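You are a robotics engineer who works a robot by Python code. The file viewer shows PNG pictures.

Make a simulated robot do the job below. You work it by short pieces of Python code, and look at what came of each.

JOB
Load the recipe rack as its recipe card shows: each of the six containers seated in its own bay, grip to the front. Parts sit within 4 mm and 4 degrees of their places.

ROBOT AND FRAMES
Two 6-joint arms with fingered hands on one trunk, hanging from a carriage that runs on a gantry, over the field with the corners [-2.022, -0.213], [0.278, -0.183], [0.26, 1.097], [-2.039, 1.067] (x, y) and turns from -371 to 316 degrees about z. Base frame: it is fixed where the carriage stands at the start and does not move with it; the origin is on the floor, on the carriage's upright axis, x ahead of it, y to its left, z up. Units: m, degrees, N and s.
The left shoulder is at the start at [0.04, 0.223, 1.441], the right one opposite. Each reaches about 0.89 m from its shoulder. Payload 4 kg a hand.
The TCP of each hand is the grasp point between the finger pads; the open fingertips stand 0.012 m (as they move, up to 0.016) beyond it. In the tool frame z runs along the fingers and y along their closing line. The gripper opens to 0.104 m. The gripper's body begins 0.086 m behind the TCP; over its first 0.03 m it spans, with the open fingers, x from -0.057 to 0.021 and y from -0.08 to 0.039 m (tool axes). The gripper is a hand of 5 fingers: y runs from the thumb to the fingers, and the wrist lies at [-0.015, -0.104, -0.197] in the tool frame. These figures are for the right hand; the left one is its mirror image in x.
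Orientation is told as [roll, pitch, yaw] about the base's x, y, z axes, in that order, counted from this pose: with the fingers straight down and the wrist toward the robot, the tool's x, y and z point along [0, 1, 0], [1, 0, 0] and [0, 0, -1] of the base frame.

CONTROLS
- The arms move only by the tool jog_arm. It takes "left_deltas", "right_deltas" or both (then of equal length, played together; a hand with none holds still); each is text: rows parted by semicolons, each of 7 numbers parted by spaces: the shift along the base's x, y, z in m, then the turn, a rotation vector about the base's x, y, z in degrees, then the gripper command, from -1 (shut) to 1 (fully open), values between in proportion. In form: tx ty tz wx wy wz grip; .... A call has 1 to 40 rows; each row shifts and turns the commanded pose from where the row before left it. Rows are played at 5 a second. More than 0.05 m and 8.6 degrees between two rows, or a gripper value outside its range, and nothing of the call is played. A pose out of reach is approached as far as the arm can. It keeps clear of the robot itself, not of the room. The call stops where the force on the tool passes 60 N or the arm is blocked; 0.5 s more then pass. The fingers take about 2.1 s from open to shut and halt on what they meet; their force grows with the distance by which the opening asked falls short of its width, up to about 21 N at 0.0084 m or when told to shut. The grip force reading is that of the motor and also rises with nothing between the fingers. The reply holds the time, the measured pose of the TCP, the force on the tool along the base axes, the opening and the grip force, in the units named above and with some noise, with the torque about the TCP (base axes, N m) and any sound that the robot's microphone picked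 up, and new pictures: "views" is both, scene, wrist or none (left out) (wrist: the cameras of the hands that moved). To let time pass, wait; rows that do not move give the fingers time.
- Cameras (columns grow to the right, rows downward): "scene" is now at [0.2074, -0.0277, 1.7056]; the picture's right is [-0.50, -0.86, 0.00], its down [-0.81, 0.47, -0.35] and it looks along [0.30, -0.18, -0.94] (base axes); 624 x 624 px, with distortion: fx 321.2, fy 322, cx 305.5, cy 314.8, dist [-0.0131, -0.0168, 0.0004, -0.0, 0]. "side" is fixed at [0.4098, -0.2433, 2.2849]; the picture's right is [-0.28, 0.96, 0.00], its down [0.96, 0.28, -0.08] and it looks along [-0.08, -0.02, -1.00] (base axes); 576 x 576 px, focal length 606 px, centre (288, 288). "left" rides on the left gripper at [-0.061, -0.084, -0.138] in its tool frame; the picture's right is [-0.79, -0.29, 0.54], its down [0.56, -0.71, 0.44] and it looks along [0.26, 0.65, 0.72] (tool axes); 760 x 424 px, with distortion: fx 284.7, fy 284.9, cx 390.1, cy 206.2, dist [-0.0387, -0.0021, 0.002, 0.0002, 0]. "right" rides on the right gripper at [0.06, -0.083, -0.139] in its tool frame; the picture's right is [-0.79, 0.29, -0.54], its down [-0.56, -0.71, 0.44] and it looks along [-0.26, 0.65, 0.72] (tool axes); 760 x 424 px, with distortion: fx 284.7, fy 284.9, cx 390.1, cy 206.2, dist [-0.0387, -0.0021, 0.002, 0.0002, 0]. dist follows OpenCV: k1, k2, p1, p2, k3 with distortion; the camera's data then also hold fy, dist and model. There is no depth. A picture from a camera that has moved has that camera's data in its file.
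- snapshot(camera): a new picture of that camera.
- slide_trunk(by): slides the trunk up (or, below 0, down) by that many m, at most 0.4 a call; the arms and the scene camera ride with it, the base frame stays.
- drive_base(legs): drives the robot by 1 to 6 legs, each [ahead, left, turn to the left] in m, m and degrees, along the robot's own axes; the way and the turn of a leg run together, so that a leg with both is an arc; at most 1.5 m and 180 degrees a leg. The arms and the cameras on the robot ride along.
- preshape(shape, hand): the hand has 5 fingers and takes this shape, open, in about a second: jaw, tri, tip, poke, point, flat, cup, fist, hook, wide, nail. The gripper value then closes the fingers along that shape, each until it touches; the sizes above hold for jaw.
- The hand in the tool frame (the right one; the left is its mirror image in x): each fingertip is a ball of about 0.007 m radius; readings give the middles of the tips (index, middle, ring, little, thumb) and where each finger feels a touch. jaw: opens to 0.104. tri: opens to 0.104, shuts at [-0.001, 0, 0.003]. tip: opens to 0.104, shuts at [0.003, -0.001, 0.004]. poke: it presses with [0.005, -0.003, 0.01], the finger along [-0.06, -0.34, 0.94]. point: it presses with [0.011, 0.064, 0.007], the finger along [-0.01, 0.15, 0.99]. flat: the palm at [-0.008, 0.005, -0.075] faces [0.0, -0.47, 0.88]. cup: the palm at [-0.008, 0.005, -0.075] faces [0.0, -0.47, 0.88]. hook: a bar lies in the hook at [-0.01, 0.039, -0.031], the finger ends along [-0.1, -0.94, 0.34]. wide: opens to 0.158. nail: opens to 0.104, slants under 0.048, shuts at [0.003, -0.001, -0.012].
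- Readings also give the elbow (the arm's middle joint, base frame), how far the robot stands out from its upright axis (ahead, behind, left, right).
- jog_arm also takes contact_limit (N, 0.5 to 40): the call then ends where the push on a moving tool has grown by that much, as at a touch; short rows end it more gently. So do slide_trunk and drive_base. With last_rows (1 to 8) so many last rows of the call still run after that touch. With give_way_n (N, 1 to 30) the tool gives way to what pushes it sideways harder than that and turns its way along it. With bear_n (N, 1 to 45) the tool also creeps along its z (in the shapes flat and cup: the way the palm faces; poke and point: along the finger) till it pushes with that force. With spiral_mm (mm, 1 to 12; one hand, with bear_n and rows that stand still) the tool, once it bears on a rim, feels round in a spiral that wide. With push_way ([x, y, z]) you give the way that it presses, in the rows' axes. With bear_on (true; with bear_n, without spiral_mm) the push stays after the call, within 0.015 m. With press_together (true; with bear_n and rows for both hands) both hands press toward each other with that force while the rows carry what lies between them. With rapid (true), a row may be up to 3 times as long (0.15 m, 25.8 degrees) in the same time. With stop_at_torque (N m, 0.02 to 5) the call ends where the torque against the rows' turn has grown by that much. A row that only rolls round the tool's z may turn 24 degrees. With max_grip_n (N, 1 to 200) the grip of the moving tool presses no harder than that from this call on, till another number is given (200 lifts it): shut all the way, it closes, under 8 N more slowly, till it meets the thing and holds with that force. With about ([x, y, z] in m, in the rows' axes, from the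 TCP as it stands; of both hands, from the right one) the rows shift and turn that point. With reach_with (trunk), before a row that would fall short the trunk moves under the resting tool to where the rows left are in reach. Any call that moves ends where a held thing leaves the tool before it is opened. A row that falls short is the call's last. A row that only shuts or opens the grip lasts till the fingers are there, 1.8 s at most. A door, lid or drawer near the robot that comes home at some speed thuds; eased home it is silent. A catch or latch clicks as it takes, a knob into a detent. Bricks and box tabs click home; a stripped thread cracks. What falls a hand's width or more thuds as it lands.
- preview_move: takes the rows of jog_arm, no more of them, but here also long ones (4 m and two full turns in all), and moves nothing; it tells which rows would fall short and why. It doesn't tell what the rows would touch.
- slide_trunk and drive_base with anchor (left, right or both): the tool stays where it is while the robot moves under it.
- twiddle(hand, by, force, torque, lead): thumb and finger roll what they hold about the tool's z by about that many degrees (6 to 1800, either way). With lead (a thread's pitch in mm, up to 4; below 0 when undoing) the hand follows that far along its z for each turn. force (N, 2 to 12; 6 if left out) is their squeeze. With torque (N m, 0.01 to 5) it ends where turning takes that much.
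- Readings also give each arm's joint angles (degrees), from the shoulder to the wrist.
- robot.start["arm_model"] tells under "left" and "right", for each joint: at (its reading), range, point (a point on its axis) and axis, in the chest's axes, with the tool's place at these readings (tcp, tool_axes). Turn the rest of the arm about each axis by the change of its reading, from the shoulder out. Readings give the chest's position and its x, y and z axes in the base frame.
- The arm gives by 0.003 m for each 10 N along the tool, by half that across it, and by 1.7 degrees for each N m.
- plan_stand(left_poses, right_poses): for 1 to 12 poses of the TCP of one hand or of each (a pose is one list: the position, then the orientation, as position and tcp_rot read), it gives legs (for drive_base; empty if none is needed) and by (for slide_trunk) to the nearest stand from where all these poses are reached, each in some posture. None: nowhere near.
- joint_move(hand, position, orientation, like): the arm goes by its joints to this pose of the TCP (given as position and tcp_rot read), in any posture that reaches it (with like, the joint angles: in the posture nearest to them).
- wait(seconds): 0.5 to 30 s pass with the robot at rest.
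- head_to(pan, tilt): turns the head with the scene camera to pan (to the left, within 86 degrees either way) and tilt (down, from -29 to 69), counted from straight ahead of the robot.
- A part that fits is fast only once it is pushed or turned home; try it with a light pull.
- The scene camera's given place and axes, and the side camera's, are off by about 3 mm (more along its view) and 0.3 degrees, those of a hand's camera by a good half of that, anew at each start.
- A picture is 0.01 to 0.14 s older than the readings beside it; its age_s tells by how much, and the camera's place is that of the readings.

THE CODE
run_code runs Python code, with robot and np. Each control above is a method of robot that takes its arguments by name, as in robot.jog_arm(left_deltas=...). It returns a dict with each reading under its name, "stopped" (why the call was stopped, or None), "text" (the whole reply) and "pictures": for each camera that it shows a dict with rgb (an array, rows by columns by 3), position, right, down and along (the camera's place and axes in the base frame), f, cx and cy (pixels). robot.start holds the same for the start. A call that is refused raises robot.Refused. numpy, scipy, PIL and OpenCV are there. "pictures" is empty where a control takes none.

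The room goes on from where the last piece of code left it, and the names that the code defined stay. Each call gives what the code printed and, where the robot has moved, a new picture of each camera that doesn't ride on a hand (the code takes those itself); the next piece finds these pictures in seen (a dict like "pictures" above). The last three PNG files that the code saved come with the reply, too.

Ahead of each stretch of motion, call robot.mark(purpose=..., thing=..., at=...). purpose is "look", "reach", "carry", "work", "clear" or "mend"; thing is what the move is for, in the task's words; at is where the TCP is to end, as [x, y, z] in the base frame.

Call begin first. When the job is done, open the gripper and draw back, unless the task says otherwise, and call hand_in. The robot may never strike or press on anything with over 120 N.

Request:
begin()

```text
The code runs in /workdir/runs/start0.
t: 0.0
left_position: [0.636, -0.0499, 1.4814]
left_tcp_rot: [0.0, 0.0, 0.0]
left_contact_force: [0.2, 0.1, 0.3]
left_wrist_torque: [-0.02, 0.01, 0.0]
left_opening: 0.1039
left_grip_force: 0.1
left_shape: jaw
left_fingertips: [[-0.0114, 0.0586, 0.003], [0.0099, 0.0589, 0.0038], [0.0305, 0.0592, 0.0002], [0.0549, 0.0552, -0.0175], [0.0004, -0.0585, 0.0025]]
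left_joint angles: [84.7, -22.5, 0.0, 62.1, 163.9, 111.3, -168.9]
left_elbow: [0.3575, 0.0941, 1.4456]
right_position: [0.4336, -0.4463, 1.4809]
right_tcp_rot: [0.0, -0.2, 0.0]
right_contact_force: [0.0, 0.4, -0.5]
right_wrist_torque: [0.0, -0.01, 0.01]
right_opening: 0.1036
right_grip_force: 0.1
right_shape: jaw
right_fingertips: [[0.011, 0.0577, 0.0027], [-0.01, 0.0592, 0.0038], [-0.0311, 0.0594, -0.0001], [-0.0548, 0.0549, -0.0179], [0.0003, -0.0594, 0.0013]]
right_joint angles: [16.6, 126.4, 0.0, 117.7, 113.6, -55.4, 27.0]
right_elbow: [0.0124, -0.5039, 1.649]
trunk travel left (down, up): [-0.614, 0.186]
robot x, y, heading: [0.0018, 0.0003, 0.1]
stands out: [0.711, 0.094, 0.296, 0.58]
chest position: [0.0, 0.0005, 1.4416]
chest axes: [[1.0, 0.0, 0.0], [0.0, 1.0, 0.0], [0.0, 0.0, 1.0]]
head pan, tilt: [-30.3, 69.6]
at 0 s; pictures: scene, side
```

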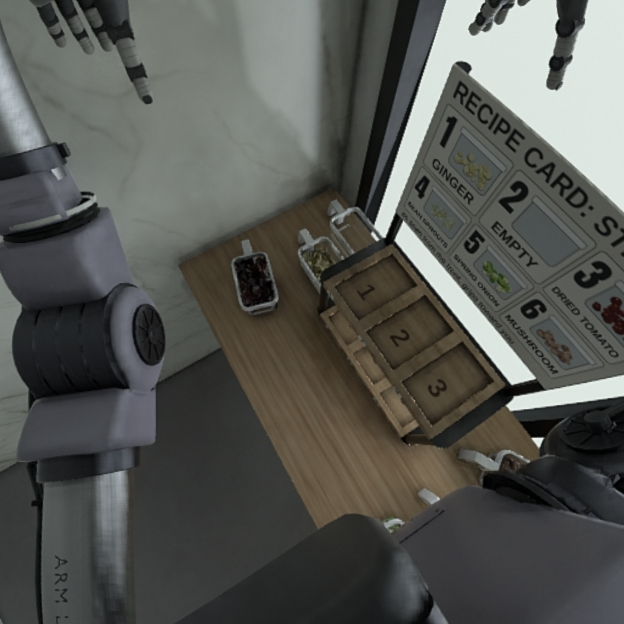

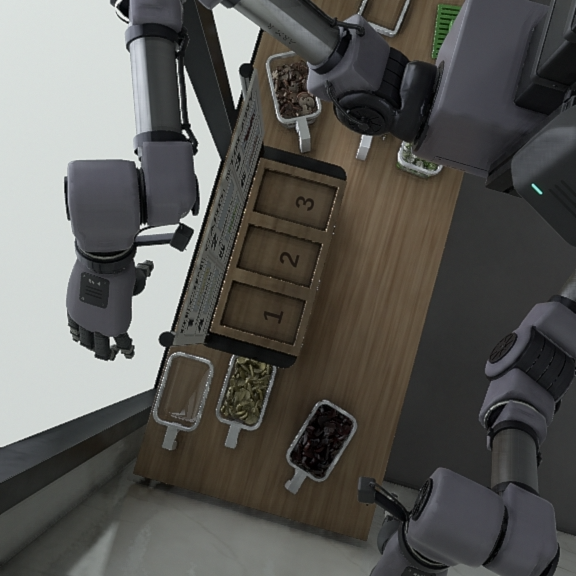

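```python
from PIL import Image
import cv2, json
print(robot.start.keys())
for k,v in robot.start['pictures'].items():
    print(k,{a:(b if a!='rgb' else b.shape) for a,b in v.items()})
print(robot.start['arm_model'])
def save(p,name,scale=2,box=None):
    im=Image.fromarray(p['rgb'] if isinstance(p,dict) else p)
    if box: im=im.crop(box)
    im=im.resize((int(im.width*scale),int(im.height*scale)),Image.LANCZOS)
    im.save(name)
P0=robot.start['pictures']
save(P0['scene'],'a.png',2)
save(P0['side'],'b.png',2.2)
```

```text
dict_keys(['stopped', 'text', 't', 'left_position', 'left_tcp_rot', 'left_contact_force', 'left_wrist_torque', 'left_opening', 'left_grip_force', 'left_shape', 'left_fingertips', 'left_joint angles', 'left_elbow', 'right_position', 'right_tcp_rot', 'right_contact_force', 'right_wrist_torque', 'right_opening', 'right_grip_force', 'right_shape', 'right_fingertips', 'right_joint angles', 'right_elbow', 'trunk travel left (down, up)', 'robot x, y, heading', 'stands out', 'chest position', 'chest axes', 'head pan, tilt', 'pictures', 'arm_model'])
scene {'position': array([ 0.2074, -0.0277,  1.7056]), 'right': array([-0.5045, -0.8634,  0.    ]), 'down': array([-0.8091,  0.4728, -0.3491]), 'along': array([ 0.3014, -0.1761, -0.9371]), 'f': 321.2, 'cx': 305.5, 'cy': 314.8, 'fy': 322.0, 'dist': array([-0.0131, -0.0168,  0.0004, -0.    ,  0.    ]), 'model': 'radial', 'age_s': 0.107, 'rgb': (624, 624, 3)}
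right {'position': array([ 0.3505, -0.3863,  1.6182]), 'right': array([ 0.288 , -0.7883,  0.5437]), 'down': array([-0.7057, -0.5585, -0.4359]), 'along': array([ 0.6473, -0.258 , -0.7172]), 'f': 284.7, 'cx': 390.1, 'cy': 206.2, 'fy': 284.9, 'dist': array([-0.0387, -0.0021,  0.002 ,  0.0002,  0.    ]), 'model': 'radial', 'age_s': 0.126, 'rgb': (424, 760, 3)}
left {'position': array([ 0.5522, -0.1099,  1.6189]), 'right': array([-0.2872, -0.7879, -0.5448]), 'down': array([-0.7066,  0.5582, -0.4349]), 'along': array([ 0.6467,  0.26  , -0.717 ]), 'f': 284.7, 'cx': 390.1, 'cy': 206.2, 'fy': 284.9, 'dist': array([-0.0387, -0.0021,  0.002 ,  0.0002,  0.    ]), 'model': 'radial', 'age_s': 0.135, 'rgb': (424, 760, 3)}
side {'position': array([ 0.4098, -0.2433,  2.2849]), 'right': array([-0.2843,  0.9587,  0.    ]), 'down': array([ 0.9557,  0.2834, -0.0797]), 'along': array([-0.0764, -0.0226, -0.9968]), 'f': 606.1, 'cx': 288.0, 'cy': 288.0, 'age_s': 0.11, 'rgb': (576, 576, 3)}
{'left': {'at': [84.72, -22.53, 0.0, 62.13, 163.86, 111.32, -168.93], 'range': [[-66.0, 170.0], [-23.0, 147.0], [0.0, 0.0], [2.0, 144.0], [-164.0, 164.0], [-115.0, 115.0], [-172.0, 172.0]], 'point': [[0.04, 0.1524, 0.0], [0.04, 0.223, 0.0], [0.135, 0.1834, -0.0087], [0.3593, 0.0911, 0.0009], [0.4331, 0.0632, 0.0677], [0.531, -0.0359, 0.2369], [0.5641, -0.0358, 0.193]], 'axis': [[0.0, -1.0, 0.0], [0.092, 0.0, 0.9958], [0.0, 0.0, 0.0], [-0.3816, -0.9237, 0.0352], [-0.5112, 0.1791, -0.8406], [0.1525, 0.9814, 0.1164], [-0.6021, -0.0011, 0.7984]], 'slides': [False, False, False, False, False, False, False], 'tcp': [0.6355, -0.0506, 0.0397], 'tool_axes': [[-0.0008, 1.0, 0.0008], [1.0, 0.0008, 0.0004], [0.0004, 0.0008, -1.0]]}, 'right': {'at': [16.56, 126.36, 0.0, 117.66, 113.57, -55.39, 27.03], 'range': [[-66.0, 170.0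], [-23.0, 147.0], [0.0, 0.0], [2.0, 144.0], [-164.0, 164.0], [-115.0, 115.0], [-172.0, 172.0]], 'point': [[0.04, -0.1523, 0.0], [0.04, -0.223, 0.0], [0.0226, -0.3061, 0.0587], [0.0109, -0.5001, 0.2042], [0.1115, -0.4848, 0.2223], [0.3289, -0.462, 0.2371], [0.3621, -0.462, 0.1932]], 'axis': [[0.0, -1.0, 0.0], [-0.9585, 0.0, -0.2851], [0.0, 0.0, 0.0], [-0.2296, 0.5929, 0.7719], [0.9275, 0.3738, -0.0113], [0.3623, -0.8908, 0.2741], [0.6028, -0.0003, -0.7979]], 'slides': [False, False, False, False, False, False, False], 'tcp': [0.4336, -0.4471, 0.04], 'tool_axes': [[0.0002, 1.0, -0.0002], [1.0, -0.0002, 0.0012], [0.0012, -0.0002, -1.0]]}}
at 0 s; pictures: a.png, b.png
```

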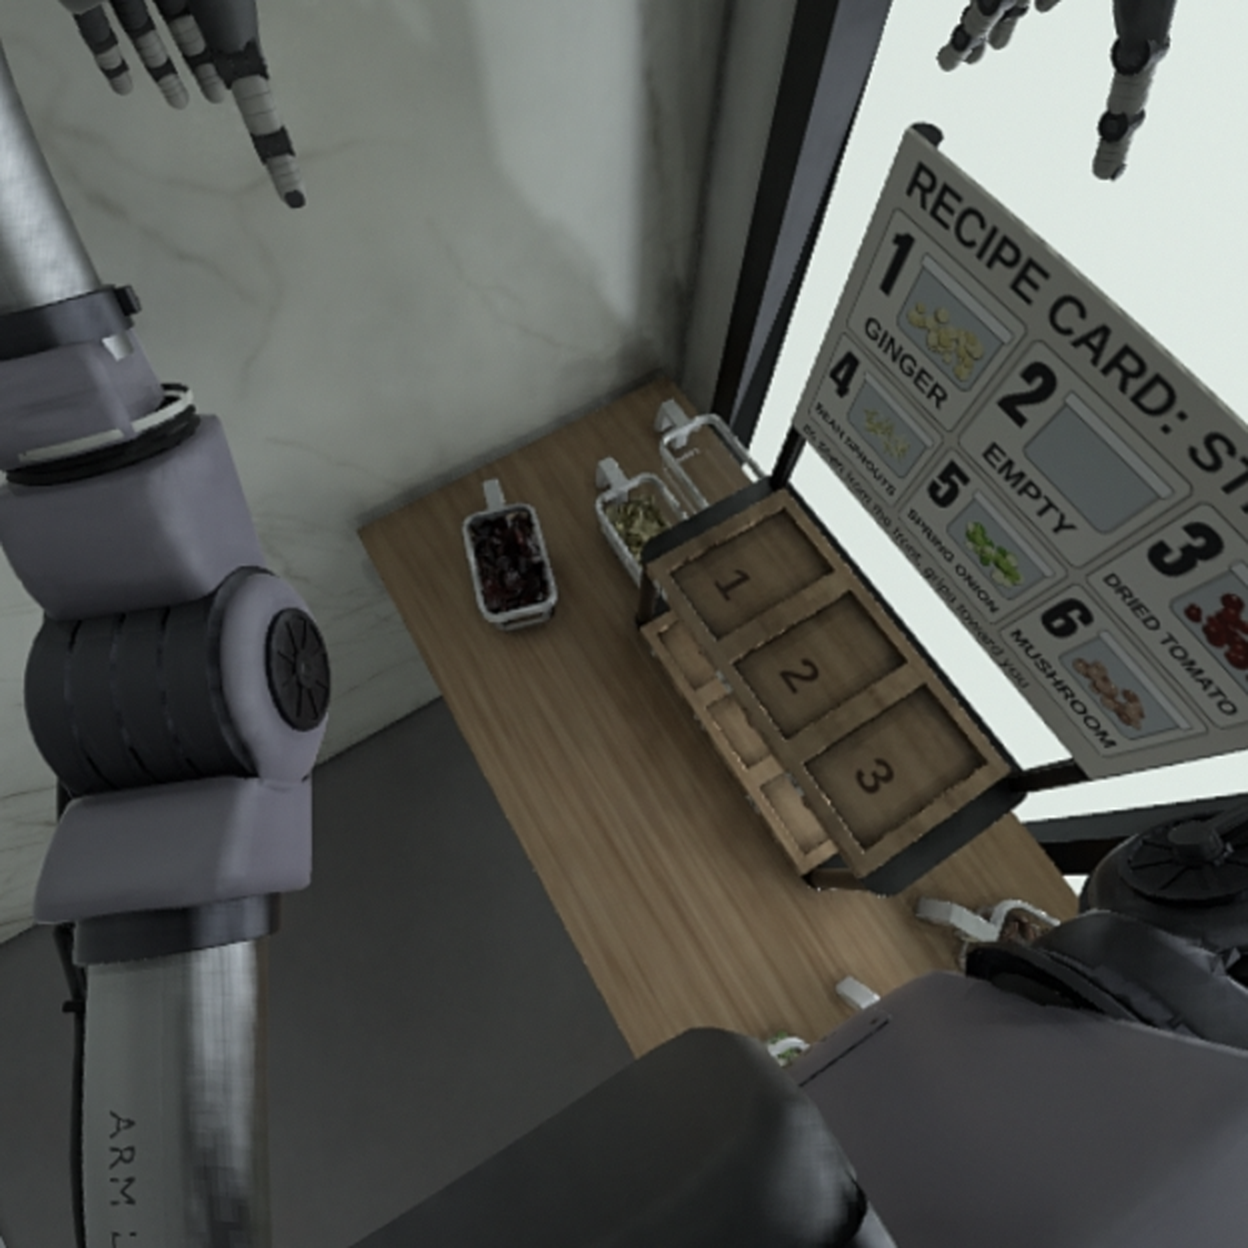

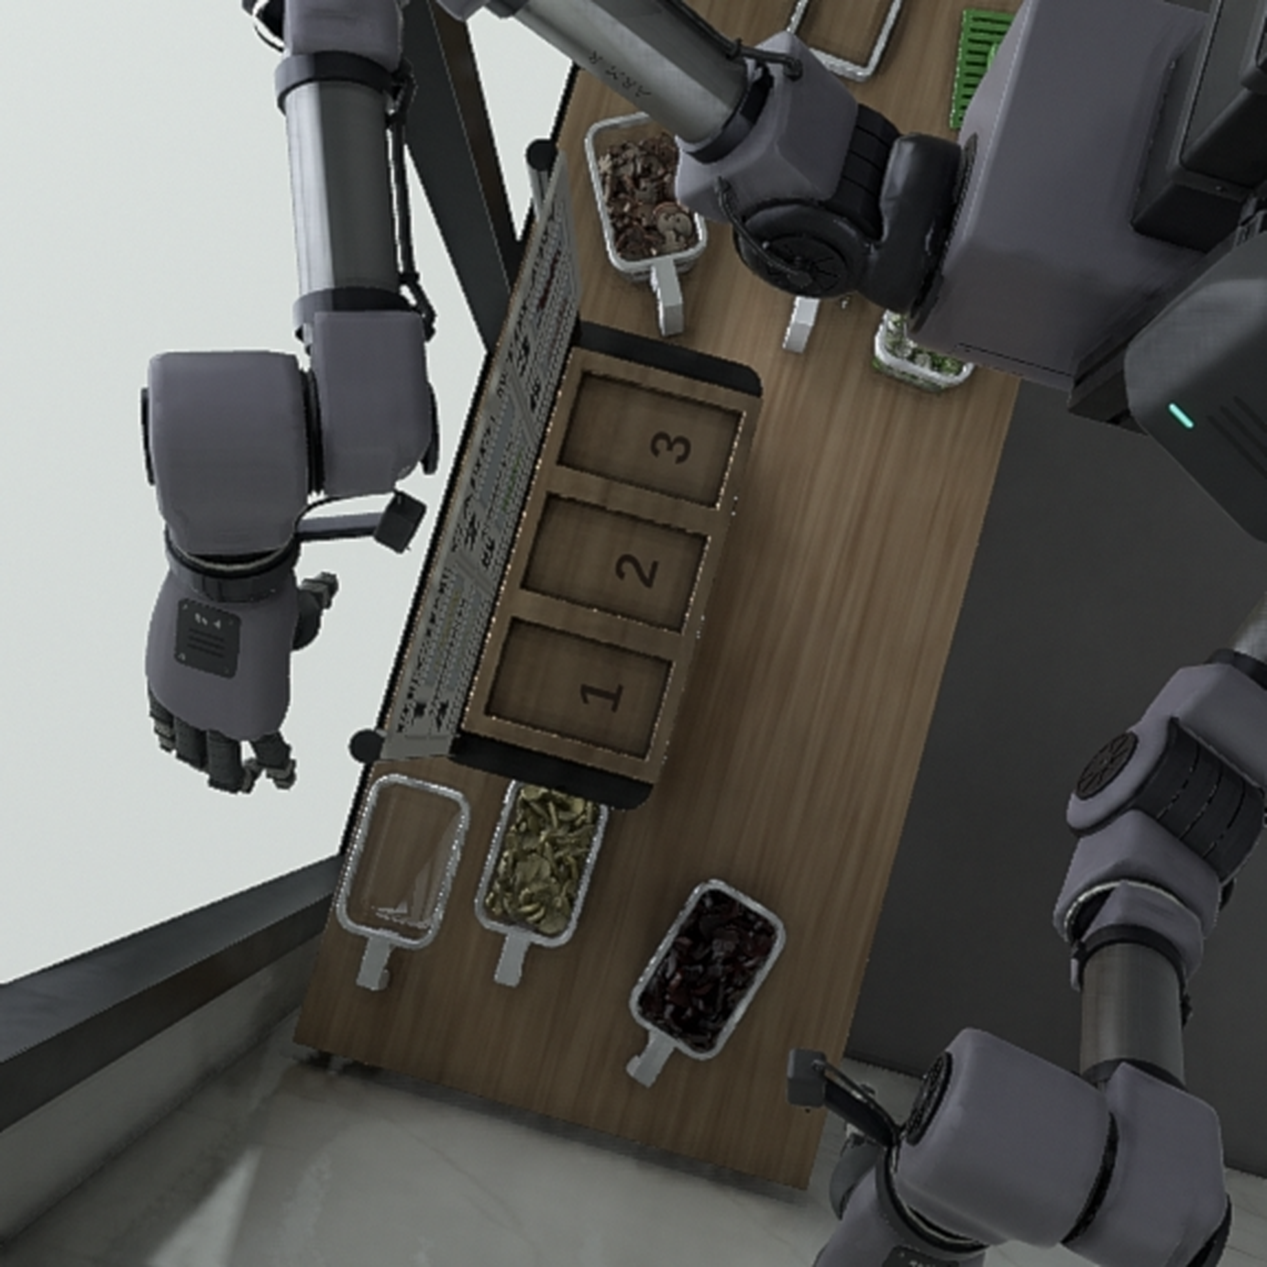

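```python
save(P0['left'],'a.png',1.8)
save(P0['right'],'b.png',1.8)
save(P0['scene'],'c.png',4,(300,40,624,460))
```

```text
at 0 s; pictures: a.png, b.png, c.png
```

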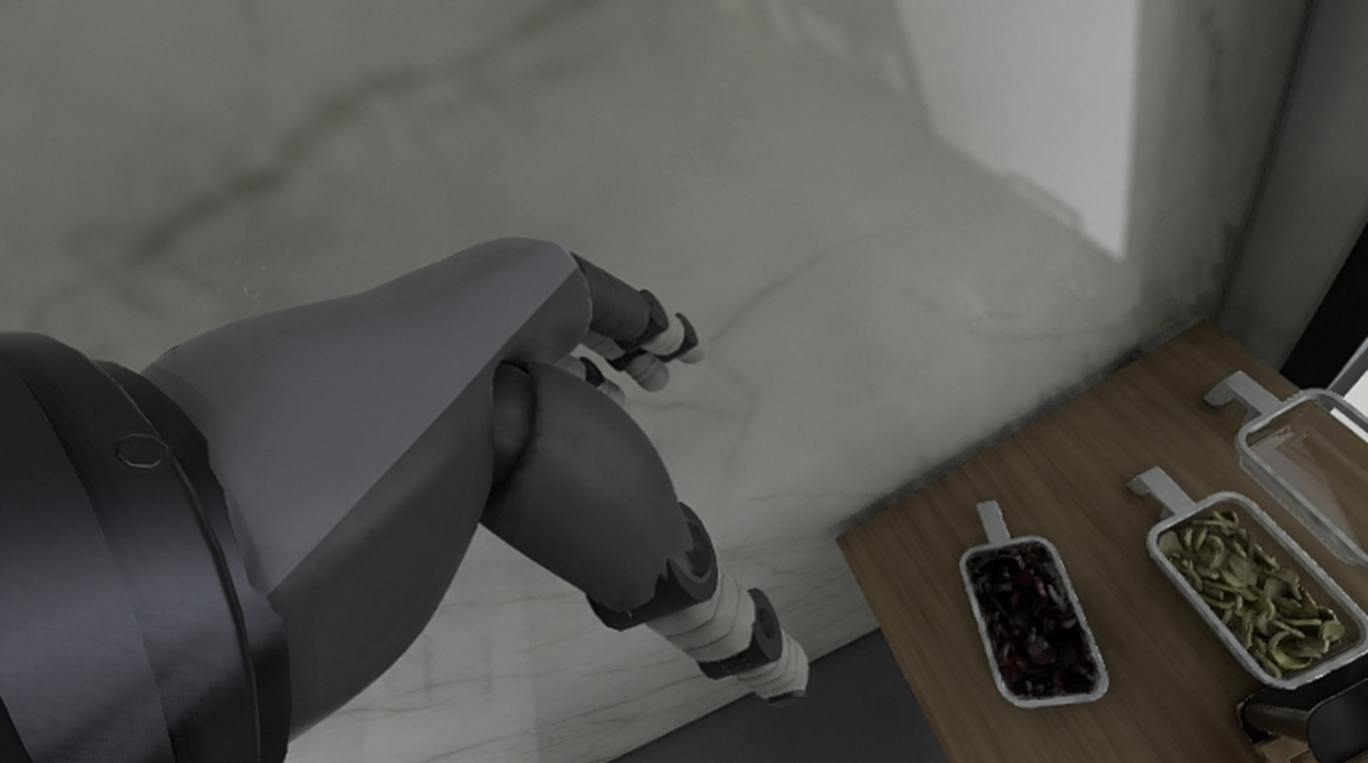

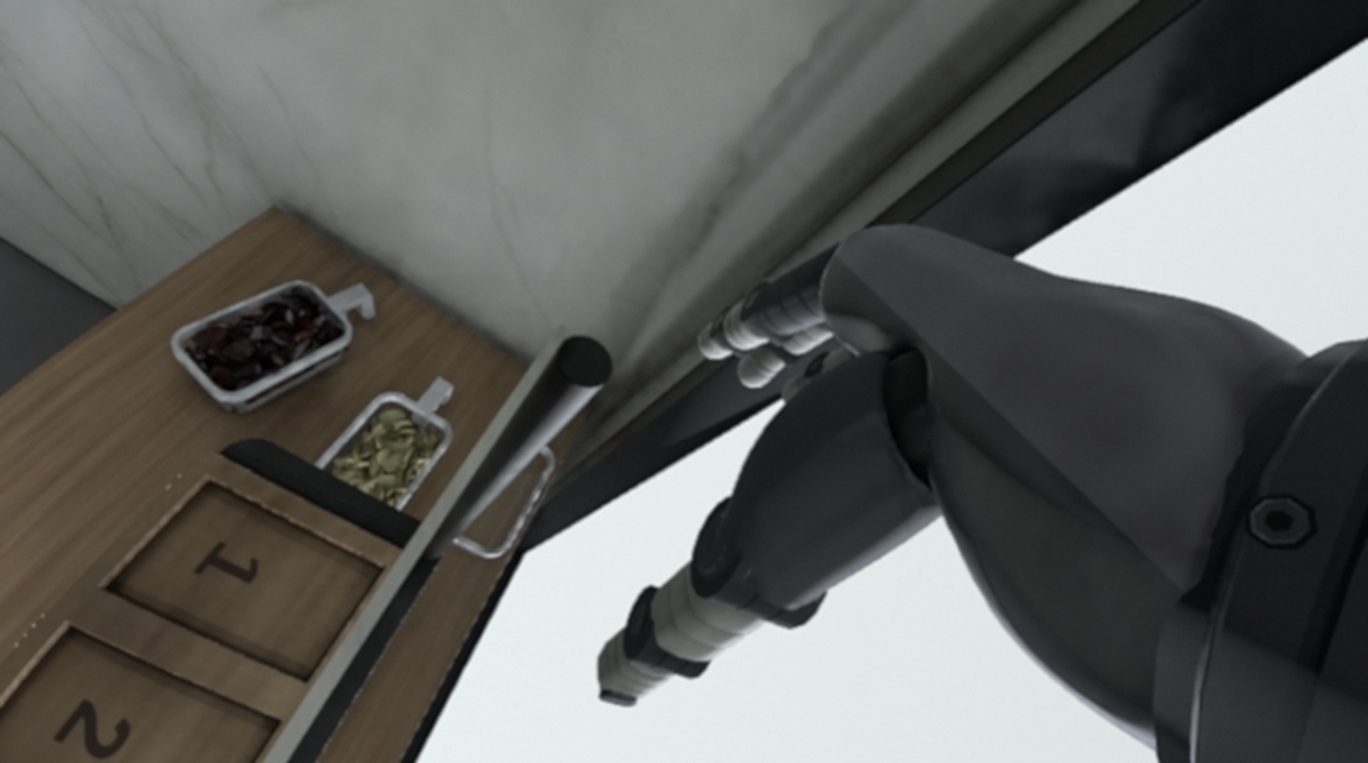

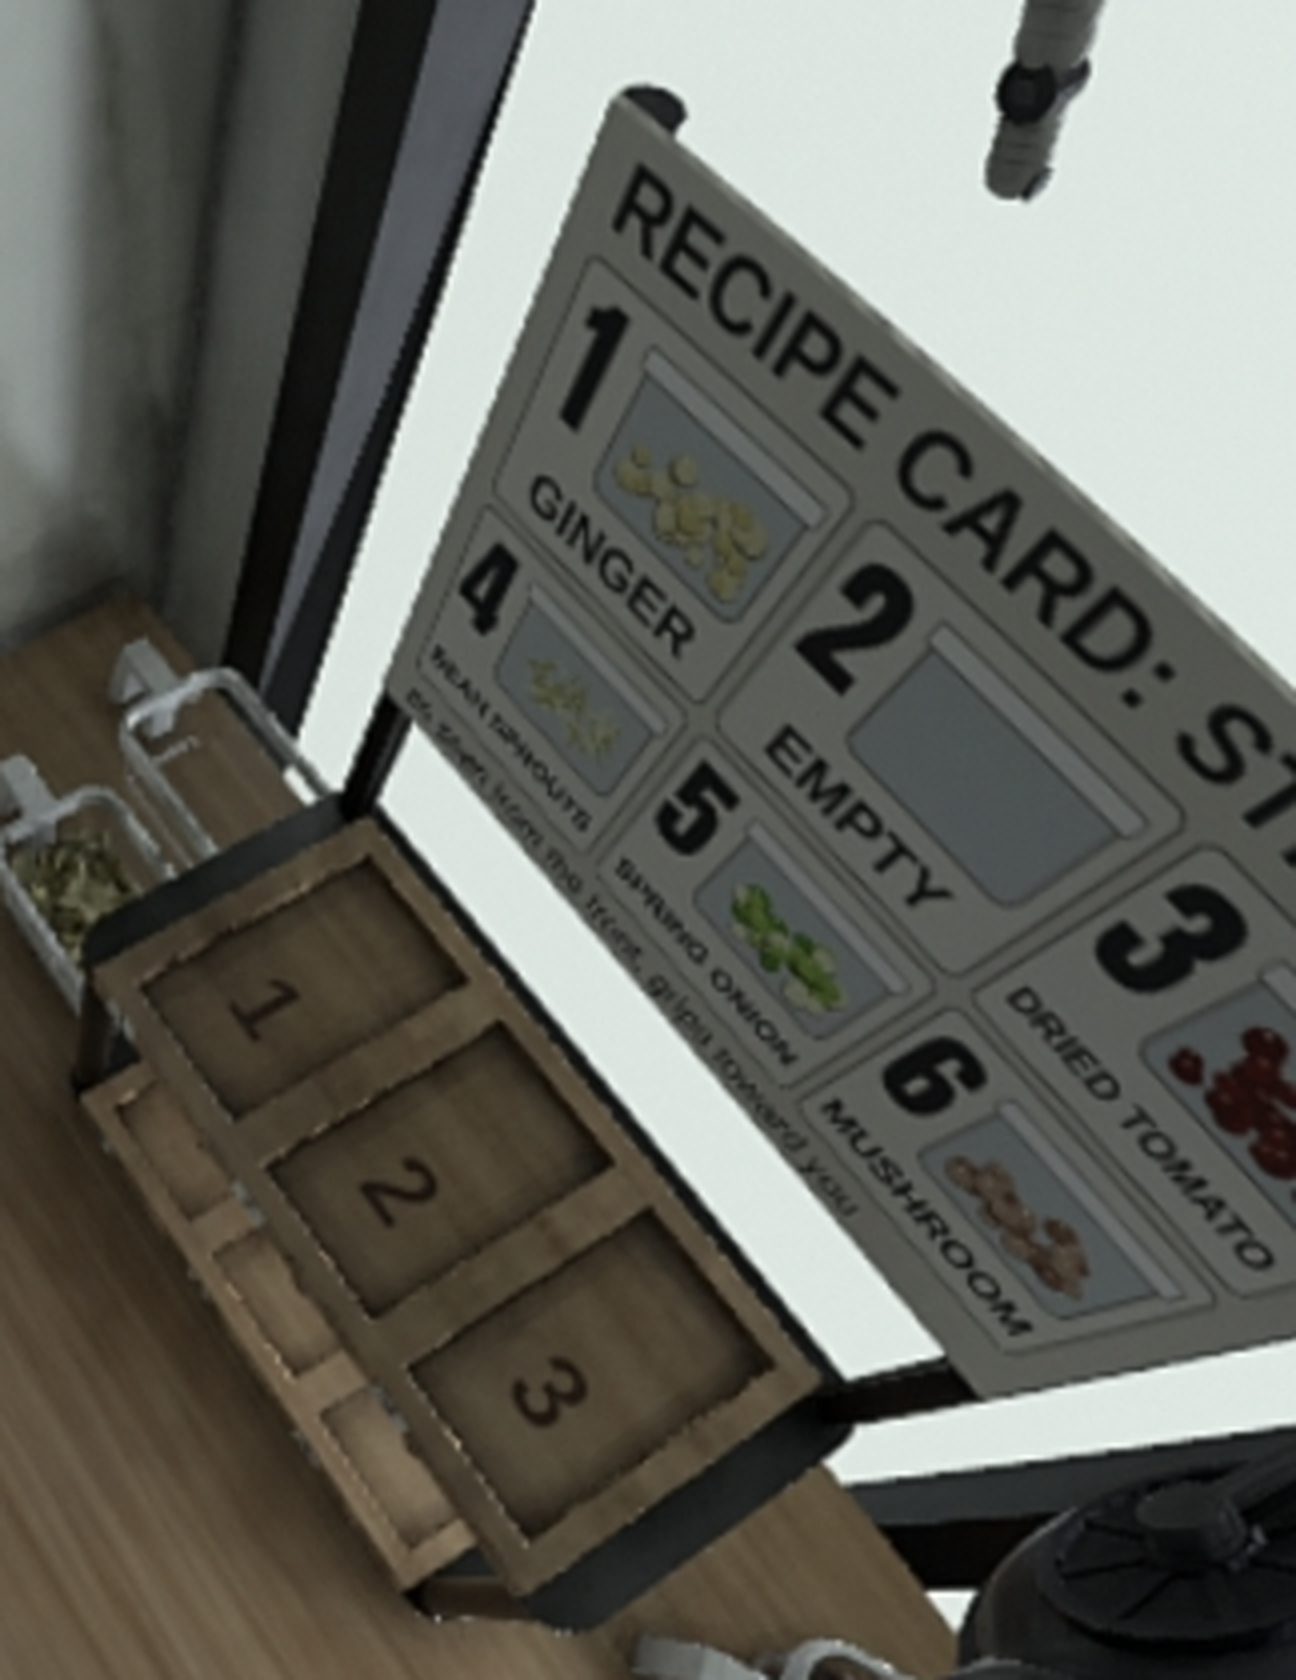

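```python
from scipy.spatial.transform import Rotation as Rot
from scipy.optimize import least_squares
from PIL import ImageDraw
np.set_printoptions(precision=4,suppress=True,linewidth=160)
def camK(p):
    return np.array([[p['f'],0,p['cx']],[0,p.get('fy',p['f']),p['cy']],[0,0,1.]]), np.array(p.get('dist',np.zeros(5)),float)
def camR(p):
    M=np.array([p['right'],p['down'],p['along']],float)
    u,s,vt=np.linalg.svd(M); return u@vt
def proj(p,X):
    X=np.atleast_2d(np.array(X,float)); K,d=camK(p)
    c=(X-p['position'])@camR(p).T
    x=c[:,0]/c[:,2]; y=c[:,1]/c[:,2]; r2=x*x+y*y
    k=1+d[0]*r2+d[1]*r2**2+d[4]*r2**3
    xd=x*k+2*d[2]*x*y+d[3]*(r2+2*x*x); yd=y*k+d[2]*(r2+2*y*y)+2*d[3]*x*y
    return np.c_[K[0,0]*xd+K[0,2],K[1,1]*yd+K[1,2]]
def ray(p,uv):
    K,d=camK(p)
    n=cv2.undistortPointsIter(np.array(uv,float).reshape(-1,1,2),K,d,None,None,(cv2.TERM_CRITERIA_COUNT|cv2.TERM_CRITERIA_EPS,100,1e-10)).reshape(2)
    v=np.array([n[0],n[1],1.])@camR(p); return v/np.linalg.norm(v)
def onz(p,uv,z):
    v=ray(p,uv); o=np.array(p['position']); return o+v*(z-o[2])/v[2]
def tri(obs):
    A=np.zeros((3,3)); b=np.zeros(3)
    for p,uv in obs:
        v=ray(p,uv); M=np.eye(3)-np.outer(v,v); A+=M; b+=M@p['position']
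    X=np.linalg.solve(A,b)
    r=least_squares(lambda X:np.concatenate([proj(p,X)[0]-uv for p,uv in obs]),X)
    return r.x, np.round(r.fun,1)
def grid(p,name,box,scale,pts=None,lines=None,gamma=1.0,step=10):
    a=p['rgb'] if isinstance(p,dict) else p
    a=(255*(a/255.)**gamma).astype(np.uint8)
    im=Image.fromarray(a).crop(box); im=im.resize((int(im.width*scale),int(im.height*scale)),Image.BICUBIC)
    d=ImageDraw.Draw(im)
    T=lambda u,v:((u-box[0]+.5)*scale,(v-box[1]+.5)*scale)
    if step:
        for u in range((box[0]//step+1)*step,box[2],step):
            x,_=T(u,0); d.line([(x,0),(x,8)],fill=(255,255,0)); d.text((x-8,10),str(u),fill=(255,255,0))
        for v in range((box[1]//step+1)*step,box[3],step):
            _,y=T(0,v); d.line([(0,y),(8,y)],fill=(255,255,0)); d.text((10,y-5),str(v),fill=(255,255,0))
    if pts is not None:
        for u,v in pts:
            x,y=T(u,v); d.ellipse([x-2,y-2,x+2,y+2],fill=(255,0,0))
    if lines is not None:
        for i,L in enumerate(lines):
            d.line([T(u,v) for u,v in L],fill=[(255,0,0),(0,255,0),(0,255,255),(255,0,255)][i%4],width=1)
    if name: im.save(name)
    return im
S,D,Lc,Rc=P0['scene'],P0['side'],P0['left'],P0['right']
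print('counter corner',tri([(S,(359/2,531/2)),(D,(808/2.2,1189/2.2)),(Lc,(836/1.8,540/1.8)),(Rc,(275/1.8,206/1.8))]))
print('counter back corner',tri([(S,(664/2,372/2)),(D,(295/2.2,1042/2.2)),(Lc,(1203/1.8,319/1.8))]))
print('bay1 front left',tri([(S,(300+143/4,40+990/4)),(D,(648/2.2,759/2.2)),(Rc,(209/1.8,481/1.8))]))
print('bay1 back right',tri([(S,(300+468/4,40+980/4)),(D,(513/2.2,616/2.2)),(Rc,(309/1.8,682/1.8))]))
print('bay3 front right',tri([(S,(300+528/4,40+1547/4)),(D,(743/2.2,412/2.2))]))
print('bay3 back right',tri([(S,(300+776/4,40+1365/4)),(D,(586/2.2,370/2.2))]))
print('post top',tri([(S,(300+650/4,40+105/4)),(D,(366/2.2,745/2.2)),(Rc,(585/1.8,361/1.8))]))
print('tomato handle',tri([(S,(491/2,484/2)),(D,(640/2.2,1080/2.2)),(Lc,(988/1.8,503/1.8))]))
grid(D,'a.png',(140,330,380,520),6,gamma=.7)
grid(Lc,'b.png',(510,190,760,424),5.5,gamma=.7)
grid(D,'c.png',(240,0,480,200),6,gamma=.7)
```

```text
counter corner (array([0.8076, 0.0622, 0.8586]), array([-1.1, -0.1, -0.6,  1.7,  2.6, -1.3, -2.7,  0.7]))
counter back corner (array([ 0.8179, -0.4885,  0.8599]), array([ 0.7,  2.3,  1.3,  3. ,  1.9, -0.9]))
bay1 front left (array([ 0.4261, -0.228 ,  1.094 ]), array([-0.5, -0.5, -1.4,  1.7, -1.1,  1.1]))
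bay1 back right (array([ 0.3398, -0.3783,  1.0982]), array([ 1.2,  0.7, -0.9,  2.6, -0.8,  0.5]))
bay3 front right (array([ 0.1009, -0.2316,  1.0957]), array([ 1.2,  1. , -0.1,  1.9]))
bay3 back right (array([ 0.1066, -0.3783,  1.105 ]), array([ 1.2,  1.1, -0.2,  1.9]))
post top (array([ 0.4642, -0.3988,  1.4581]), array([ 2.5,  0.1,  0.5,  3.7, -0.7,  0.6]))
tomato handle (array([ 0.735 , -0.1378,  0.9216]), array([-0.1,  0.5,  1. ,  1.6,  1.7, -0.2]))
at 0 s; pictures: a.png, b.png, c.png
```

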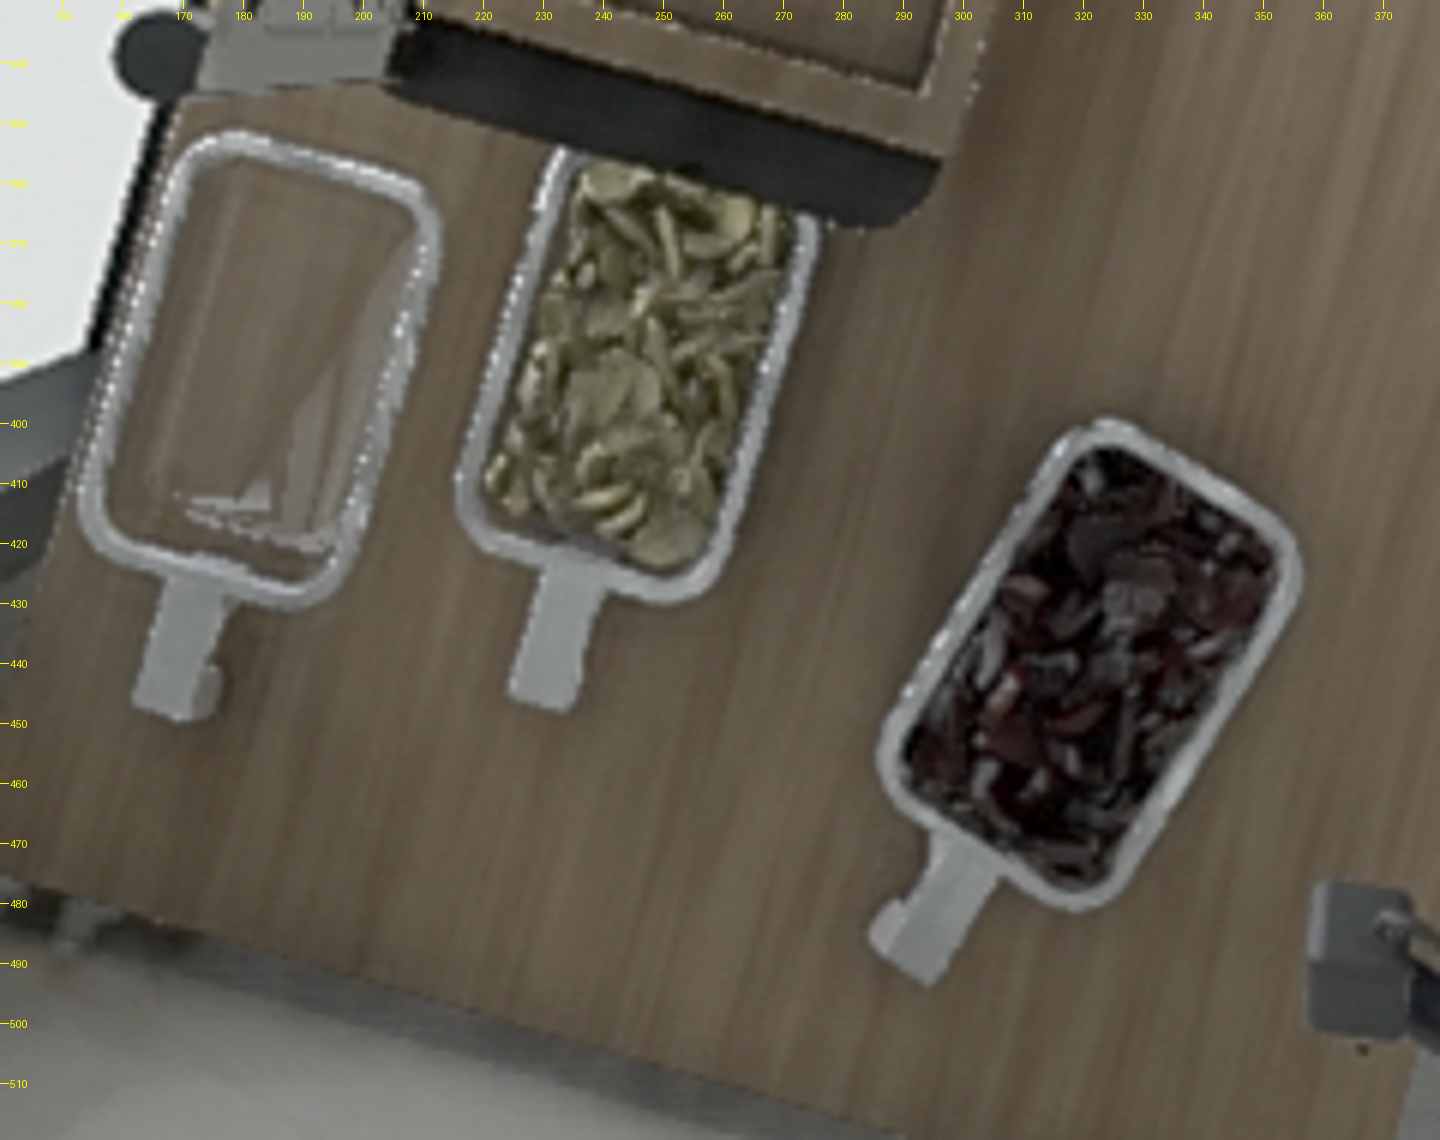

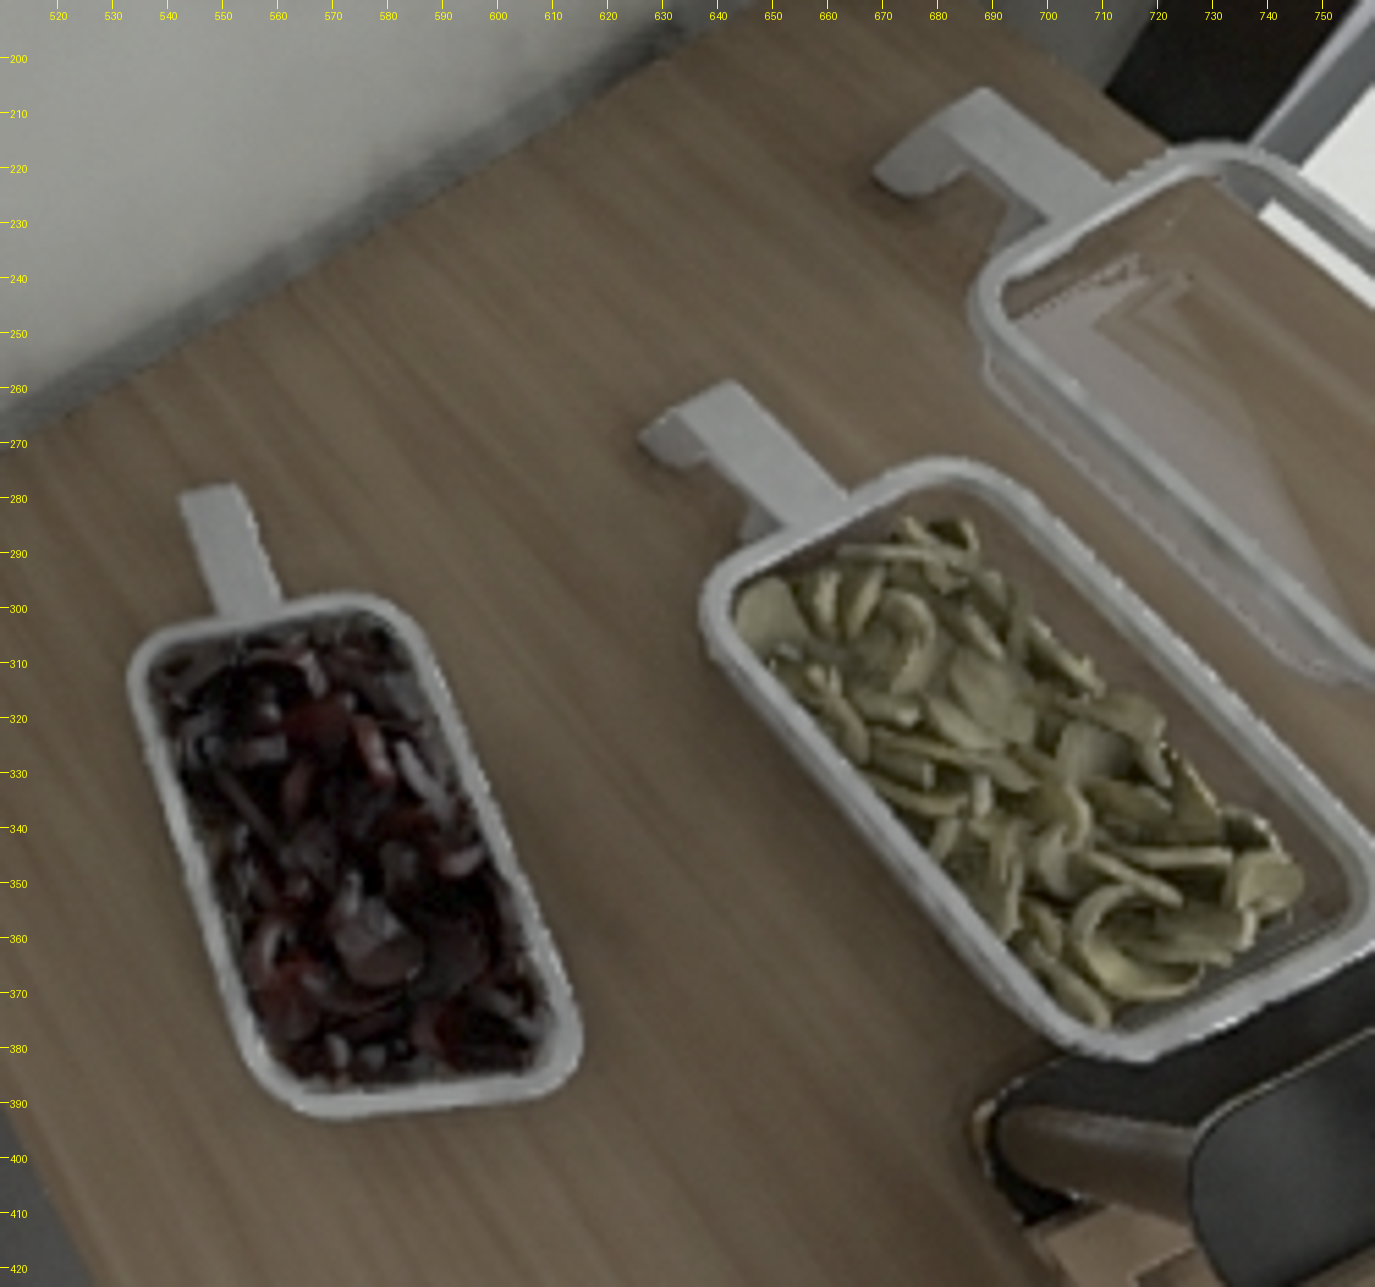

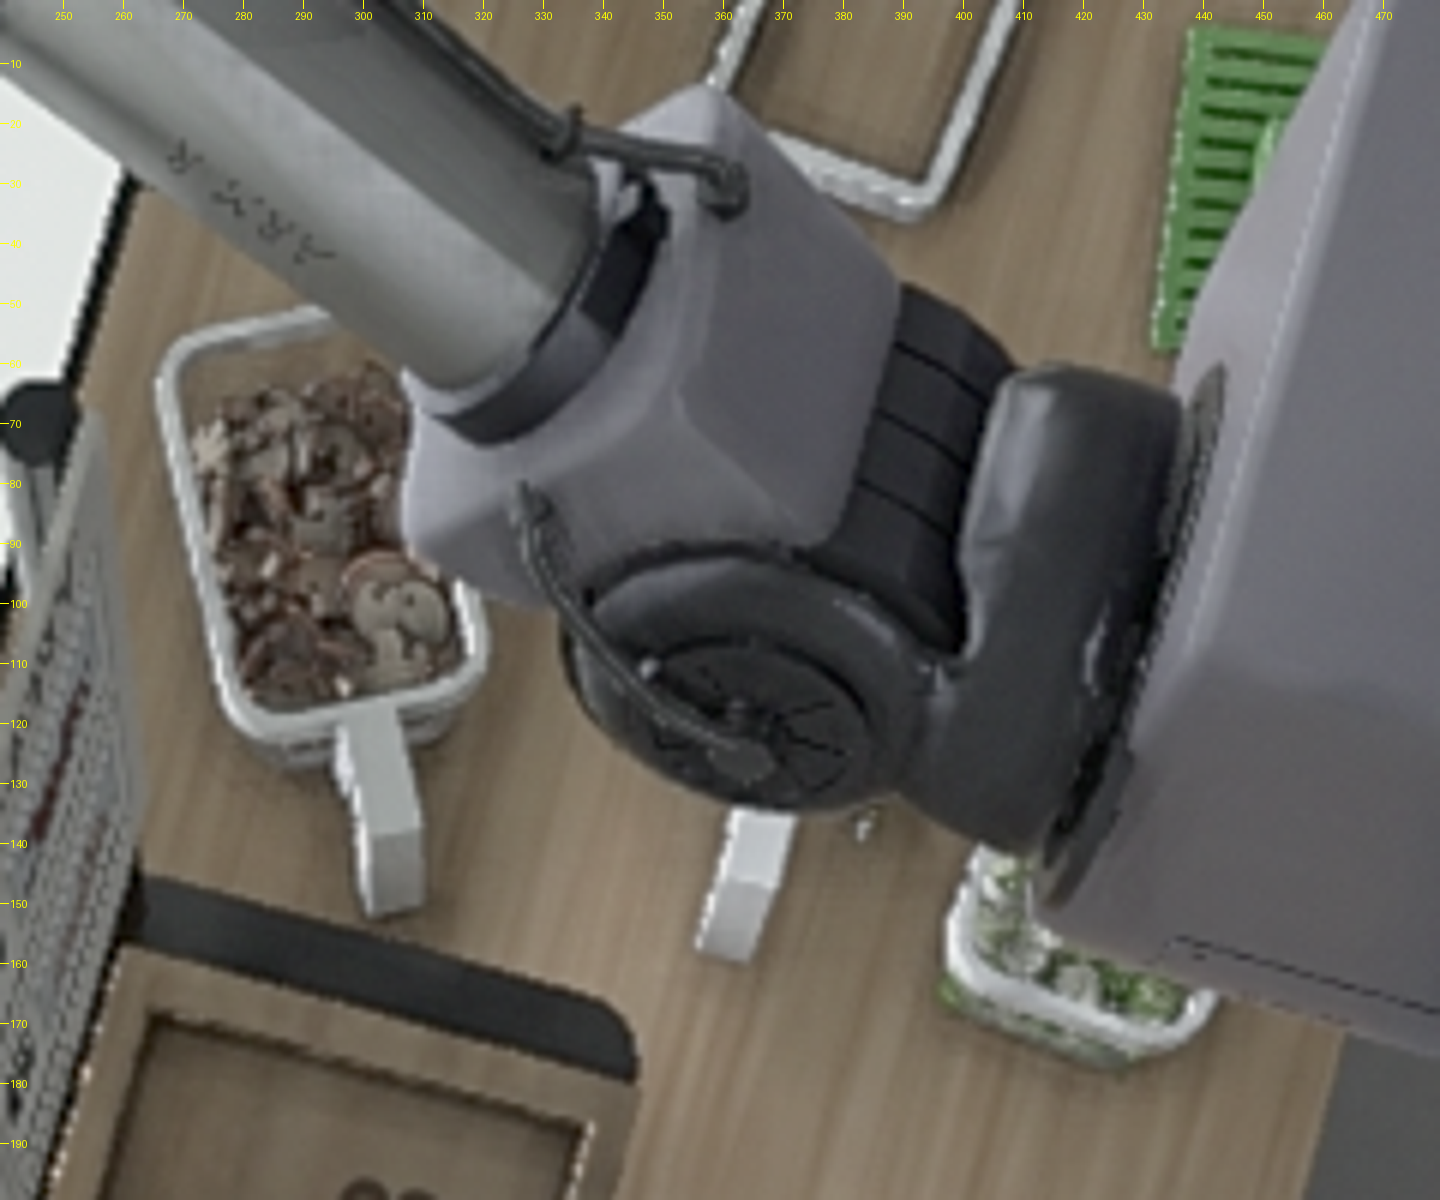

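```python
AM=robot.start['arm_model']
R0=np.array([[0,1,0],[1,0,0],[0,0,-1.]]).T   # columns = tool axes in base
def rpy2R(rpy): return Rot.from_euler('xyz',rpy,degrees=True).as_matrix()@R0
def R2rpy(R): return Rot.from_matrix(R@R0.T).as_euler('xyz',degrees=True)
def rv(axis,deg): 
    a=np.array(axis,float); return Rot.from_rotvec(a/np.linalg.norm(a)*np.radians(deg)).as_matrix()
def Rz(d): return rv([0,0,1],d)
JI=[0,1,3,4,5,6]
def rod(a,t):
    K=np.array([[0,-a[2],a[1]],[a[2],0,-a[0]],[-a[1],a[0],0]]); return np.eye(3)+np.sin(t)*K+(1-np.cos(t))*K@K
ARM={}
for h in AM:
    m=AM[h]; ax=np.array(m['axis']); 
    T=np.array(m['tool_axes']).T; u,s,vt=np.linalg.svd(T)
    ARM[h]=dict(at=np.array(m['at'])[JI],rng=np.array(m['range'])[JI],pt=np.array(m['point'])[JI],ax=ax[JI]/np.linalg.norm(ax[JI],axis=1)[:,None],tcp=np.array(m['tcp']),T=u@vt)
def fk(h,q,full=False):
    m=ARM[h]; R=np.eye(3); t=np.zeros(3); pts=[]; axs=[]
    for i in range(6):
        pts.append(R@m['pt'][i]+t); axs.append(R@m['ax'][i])
        Ri=rod(m['ax'][i],np.radians(q[i]-m['at'][i])); ti=m['pt'][i]-Ri@m['pt'][i]
        t=R@ti+t; R=R@Ri
    p=R@m['tcp']+t; Rt=R@m['T']
    return (p,Rt,np.array(pts),np.array(axs)) if full else (p,Rt)
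def ik1(h,p,R,q0,it=60):
    q=np.array(q0,float); rng=ARM[h]['rng']
    for k in range(it):
        pp,RR,pts,axs=fk(h,q,True)
        e=np.r_[p-pp,0.3*Rot.from_matrix(R@RR.T).as_rotvec()]
        if np.linalg.norm(e)<1e-4: return q,0.
        J=np.r_[np.cross(axs,pp-pts).T,0.3*axs.T]
        dq=J.T@np.linalg.solve(J@J.T+1e-4*np.eye(6),e)
        dq=np.degrees(dq); n=np.abs(dq).max()
        if n>25: dq*=25/n
        q=np.clip(q+dq,rng[:,0],rng[:,1])
    return q,np.linalg.norm(e)
rs=np.random.RandomState(0)
def ikall(h,p,R,n=24):
    rng=ARM[h]['rng']; out=[]
    for k in range(n):
        q,e=ik1(h,p,R,rs.uniform(rng[:,0],rng[:,1]),40)
        if e<1e-3 and not any(np.abs(q-o).max()<3 for o in out): out.append(q)
    return out
for h in ARM:
    print(h)
    p,R,pts,axs=fk(h,np.zeros(6),True)
    print(p,'\n',R,'\n',pts,'\n',axs)
    print([np.round(q) for q in ikall(h,ARM[h]['tcp'],ARM[h]['T'])])
# counter outline and rack in plan
for uv in [(808/2.2,1189/2.2),(295/2.2,1042/2.2),(1018/2.2,380/2.2),(575/2.2,70/2.2)]:
    print(onz(D,uv,0.86))
print('wall/floor',onz(S,(440/2,697/2),0),onz(S,(0,945/2),0),onz(D,(845/2.2,1057/2.2),0),onz(D,(1260/2.2,1172/2.2),0))
print('lower front left corner',tri([(S,(300+83/4,40+1098/4)),(Lc,(510+1030/5.5,190+1237/5.5))]))
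grid(S,'a.png',(300,230,530,500),5.5,gamma=.7)
grid(Rc,'b.png',(80,140,330,330),5.5,gamma=.7)
```

```text
left
[ 0.005   0.2706 -0.8734] 
 [[ 0.      0.7987 -0.6017]
 [ 1.      0.0001  0.0001]
 [ 0.0001 -0.6017 -0.7987]] 
 [[ 0.04    0.1524  0.    ]
 [ 0.04    0.223   0.    ]
 [ 0.0703  0.223  -0.3441]
 [ 0.0401  0.223  -0.443 ]
 [ 0.0402  0.2856 -0.653 ]
 [ 0.0403  0.2856 -0.708 ]] 
 [[ 0.     -1.      0.    ]
 [ 1.      0.      0.    ]
 [-0.0001 -1.      0.    ]
 [-0.0001 -0.      1.    ]
 [ 0.     -1.     -0.    ]
 [-0.0001 -0.0001  1.    ]]
[]
right
[ 0.0049 -0.2705 -0.8733] 
 [[-0.0002  0.7986 -0.6018]
 [ 1.      0.0002 -0.0001]
 [ 0.     -0.6018 -0.7986]] 
 [[ 0.04   -0.1523  0.    ]
 [ 0.04   -0.223   0.    ]
 [ 0.0704 -0.223  -0.3441]
 [ 0.0401 -0.223  -0.4429]
 [ 0.0401 -0.2855 -0.6529]
 [ 0.0402 -0.2855 -0.7079]] 
 [[ 0.     -1.      0.    ]
 [-1.      0.     -0.0001]
 [-0.     -1.      0.    ]
 [ 0.      0.     -1.    ]
 [ 0.0001 -1.      0.    ]
 [ 0.      0.     -1.    ]]
[array([ 17., 126., 118., 114., -55.,  27.])]
[0.8033 0.0622 0.86  ]
[ 0.8123 -0.4935  0.86  ]
[-0.0839  0.0468  0.86  ]
[-0.2824 -0.5163  0.86  ]
wall/floor [0.8224 0.1536 0.    ] [0.8024 1.3831 0.    ] [0.8166 0.2471 0.    ] [0.8004 0.9606 0.    ]
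lower front left corner (array([ 0.4465, -0.206 ,  0.9043]), array([-2.7,  1. ,  1.4, -0.8]))
at 0 s; pictures: a.png, b.png
```

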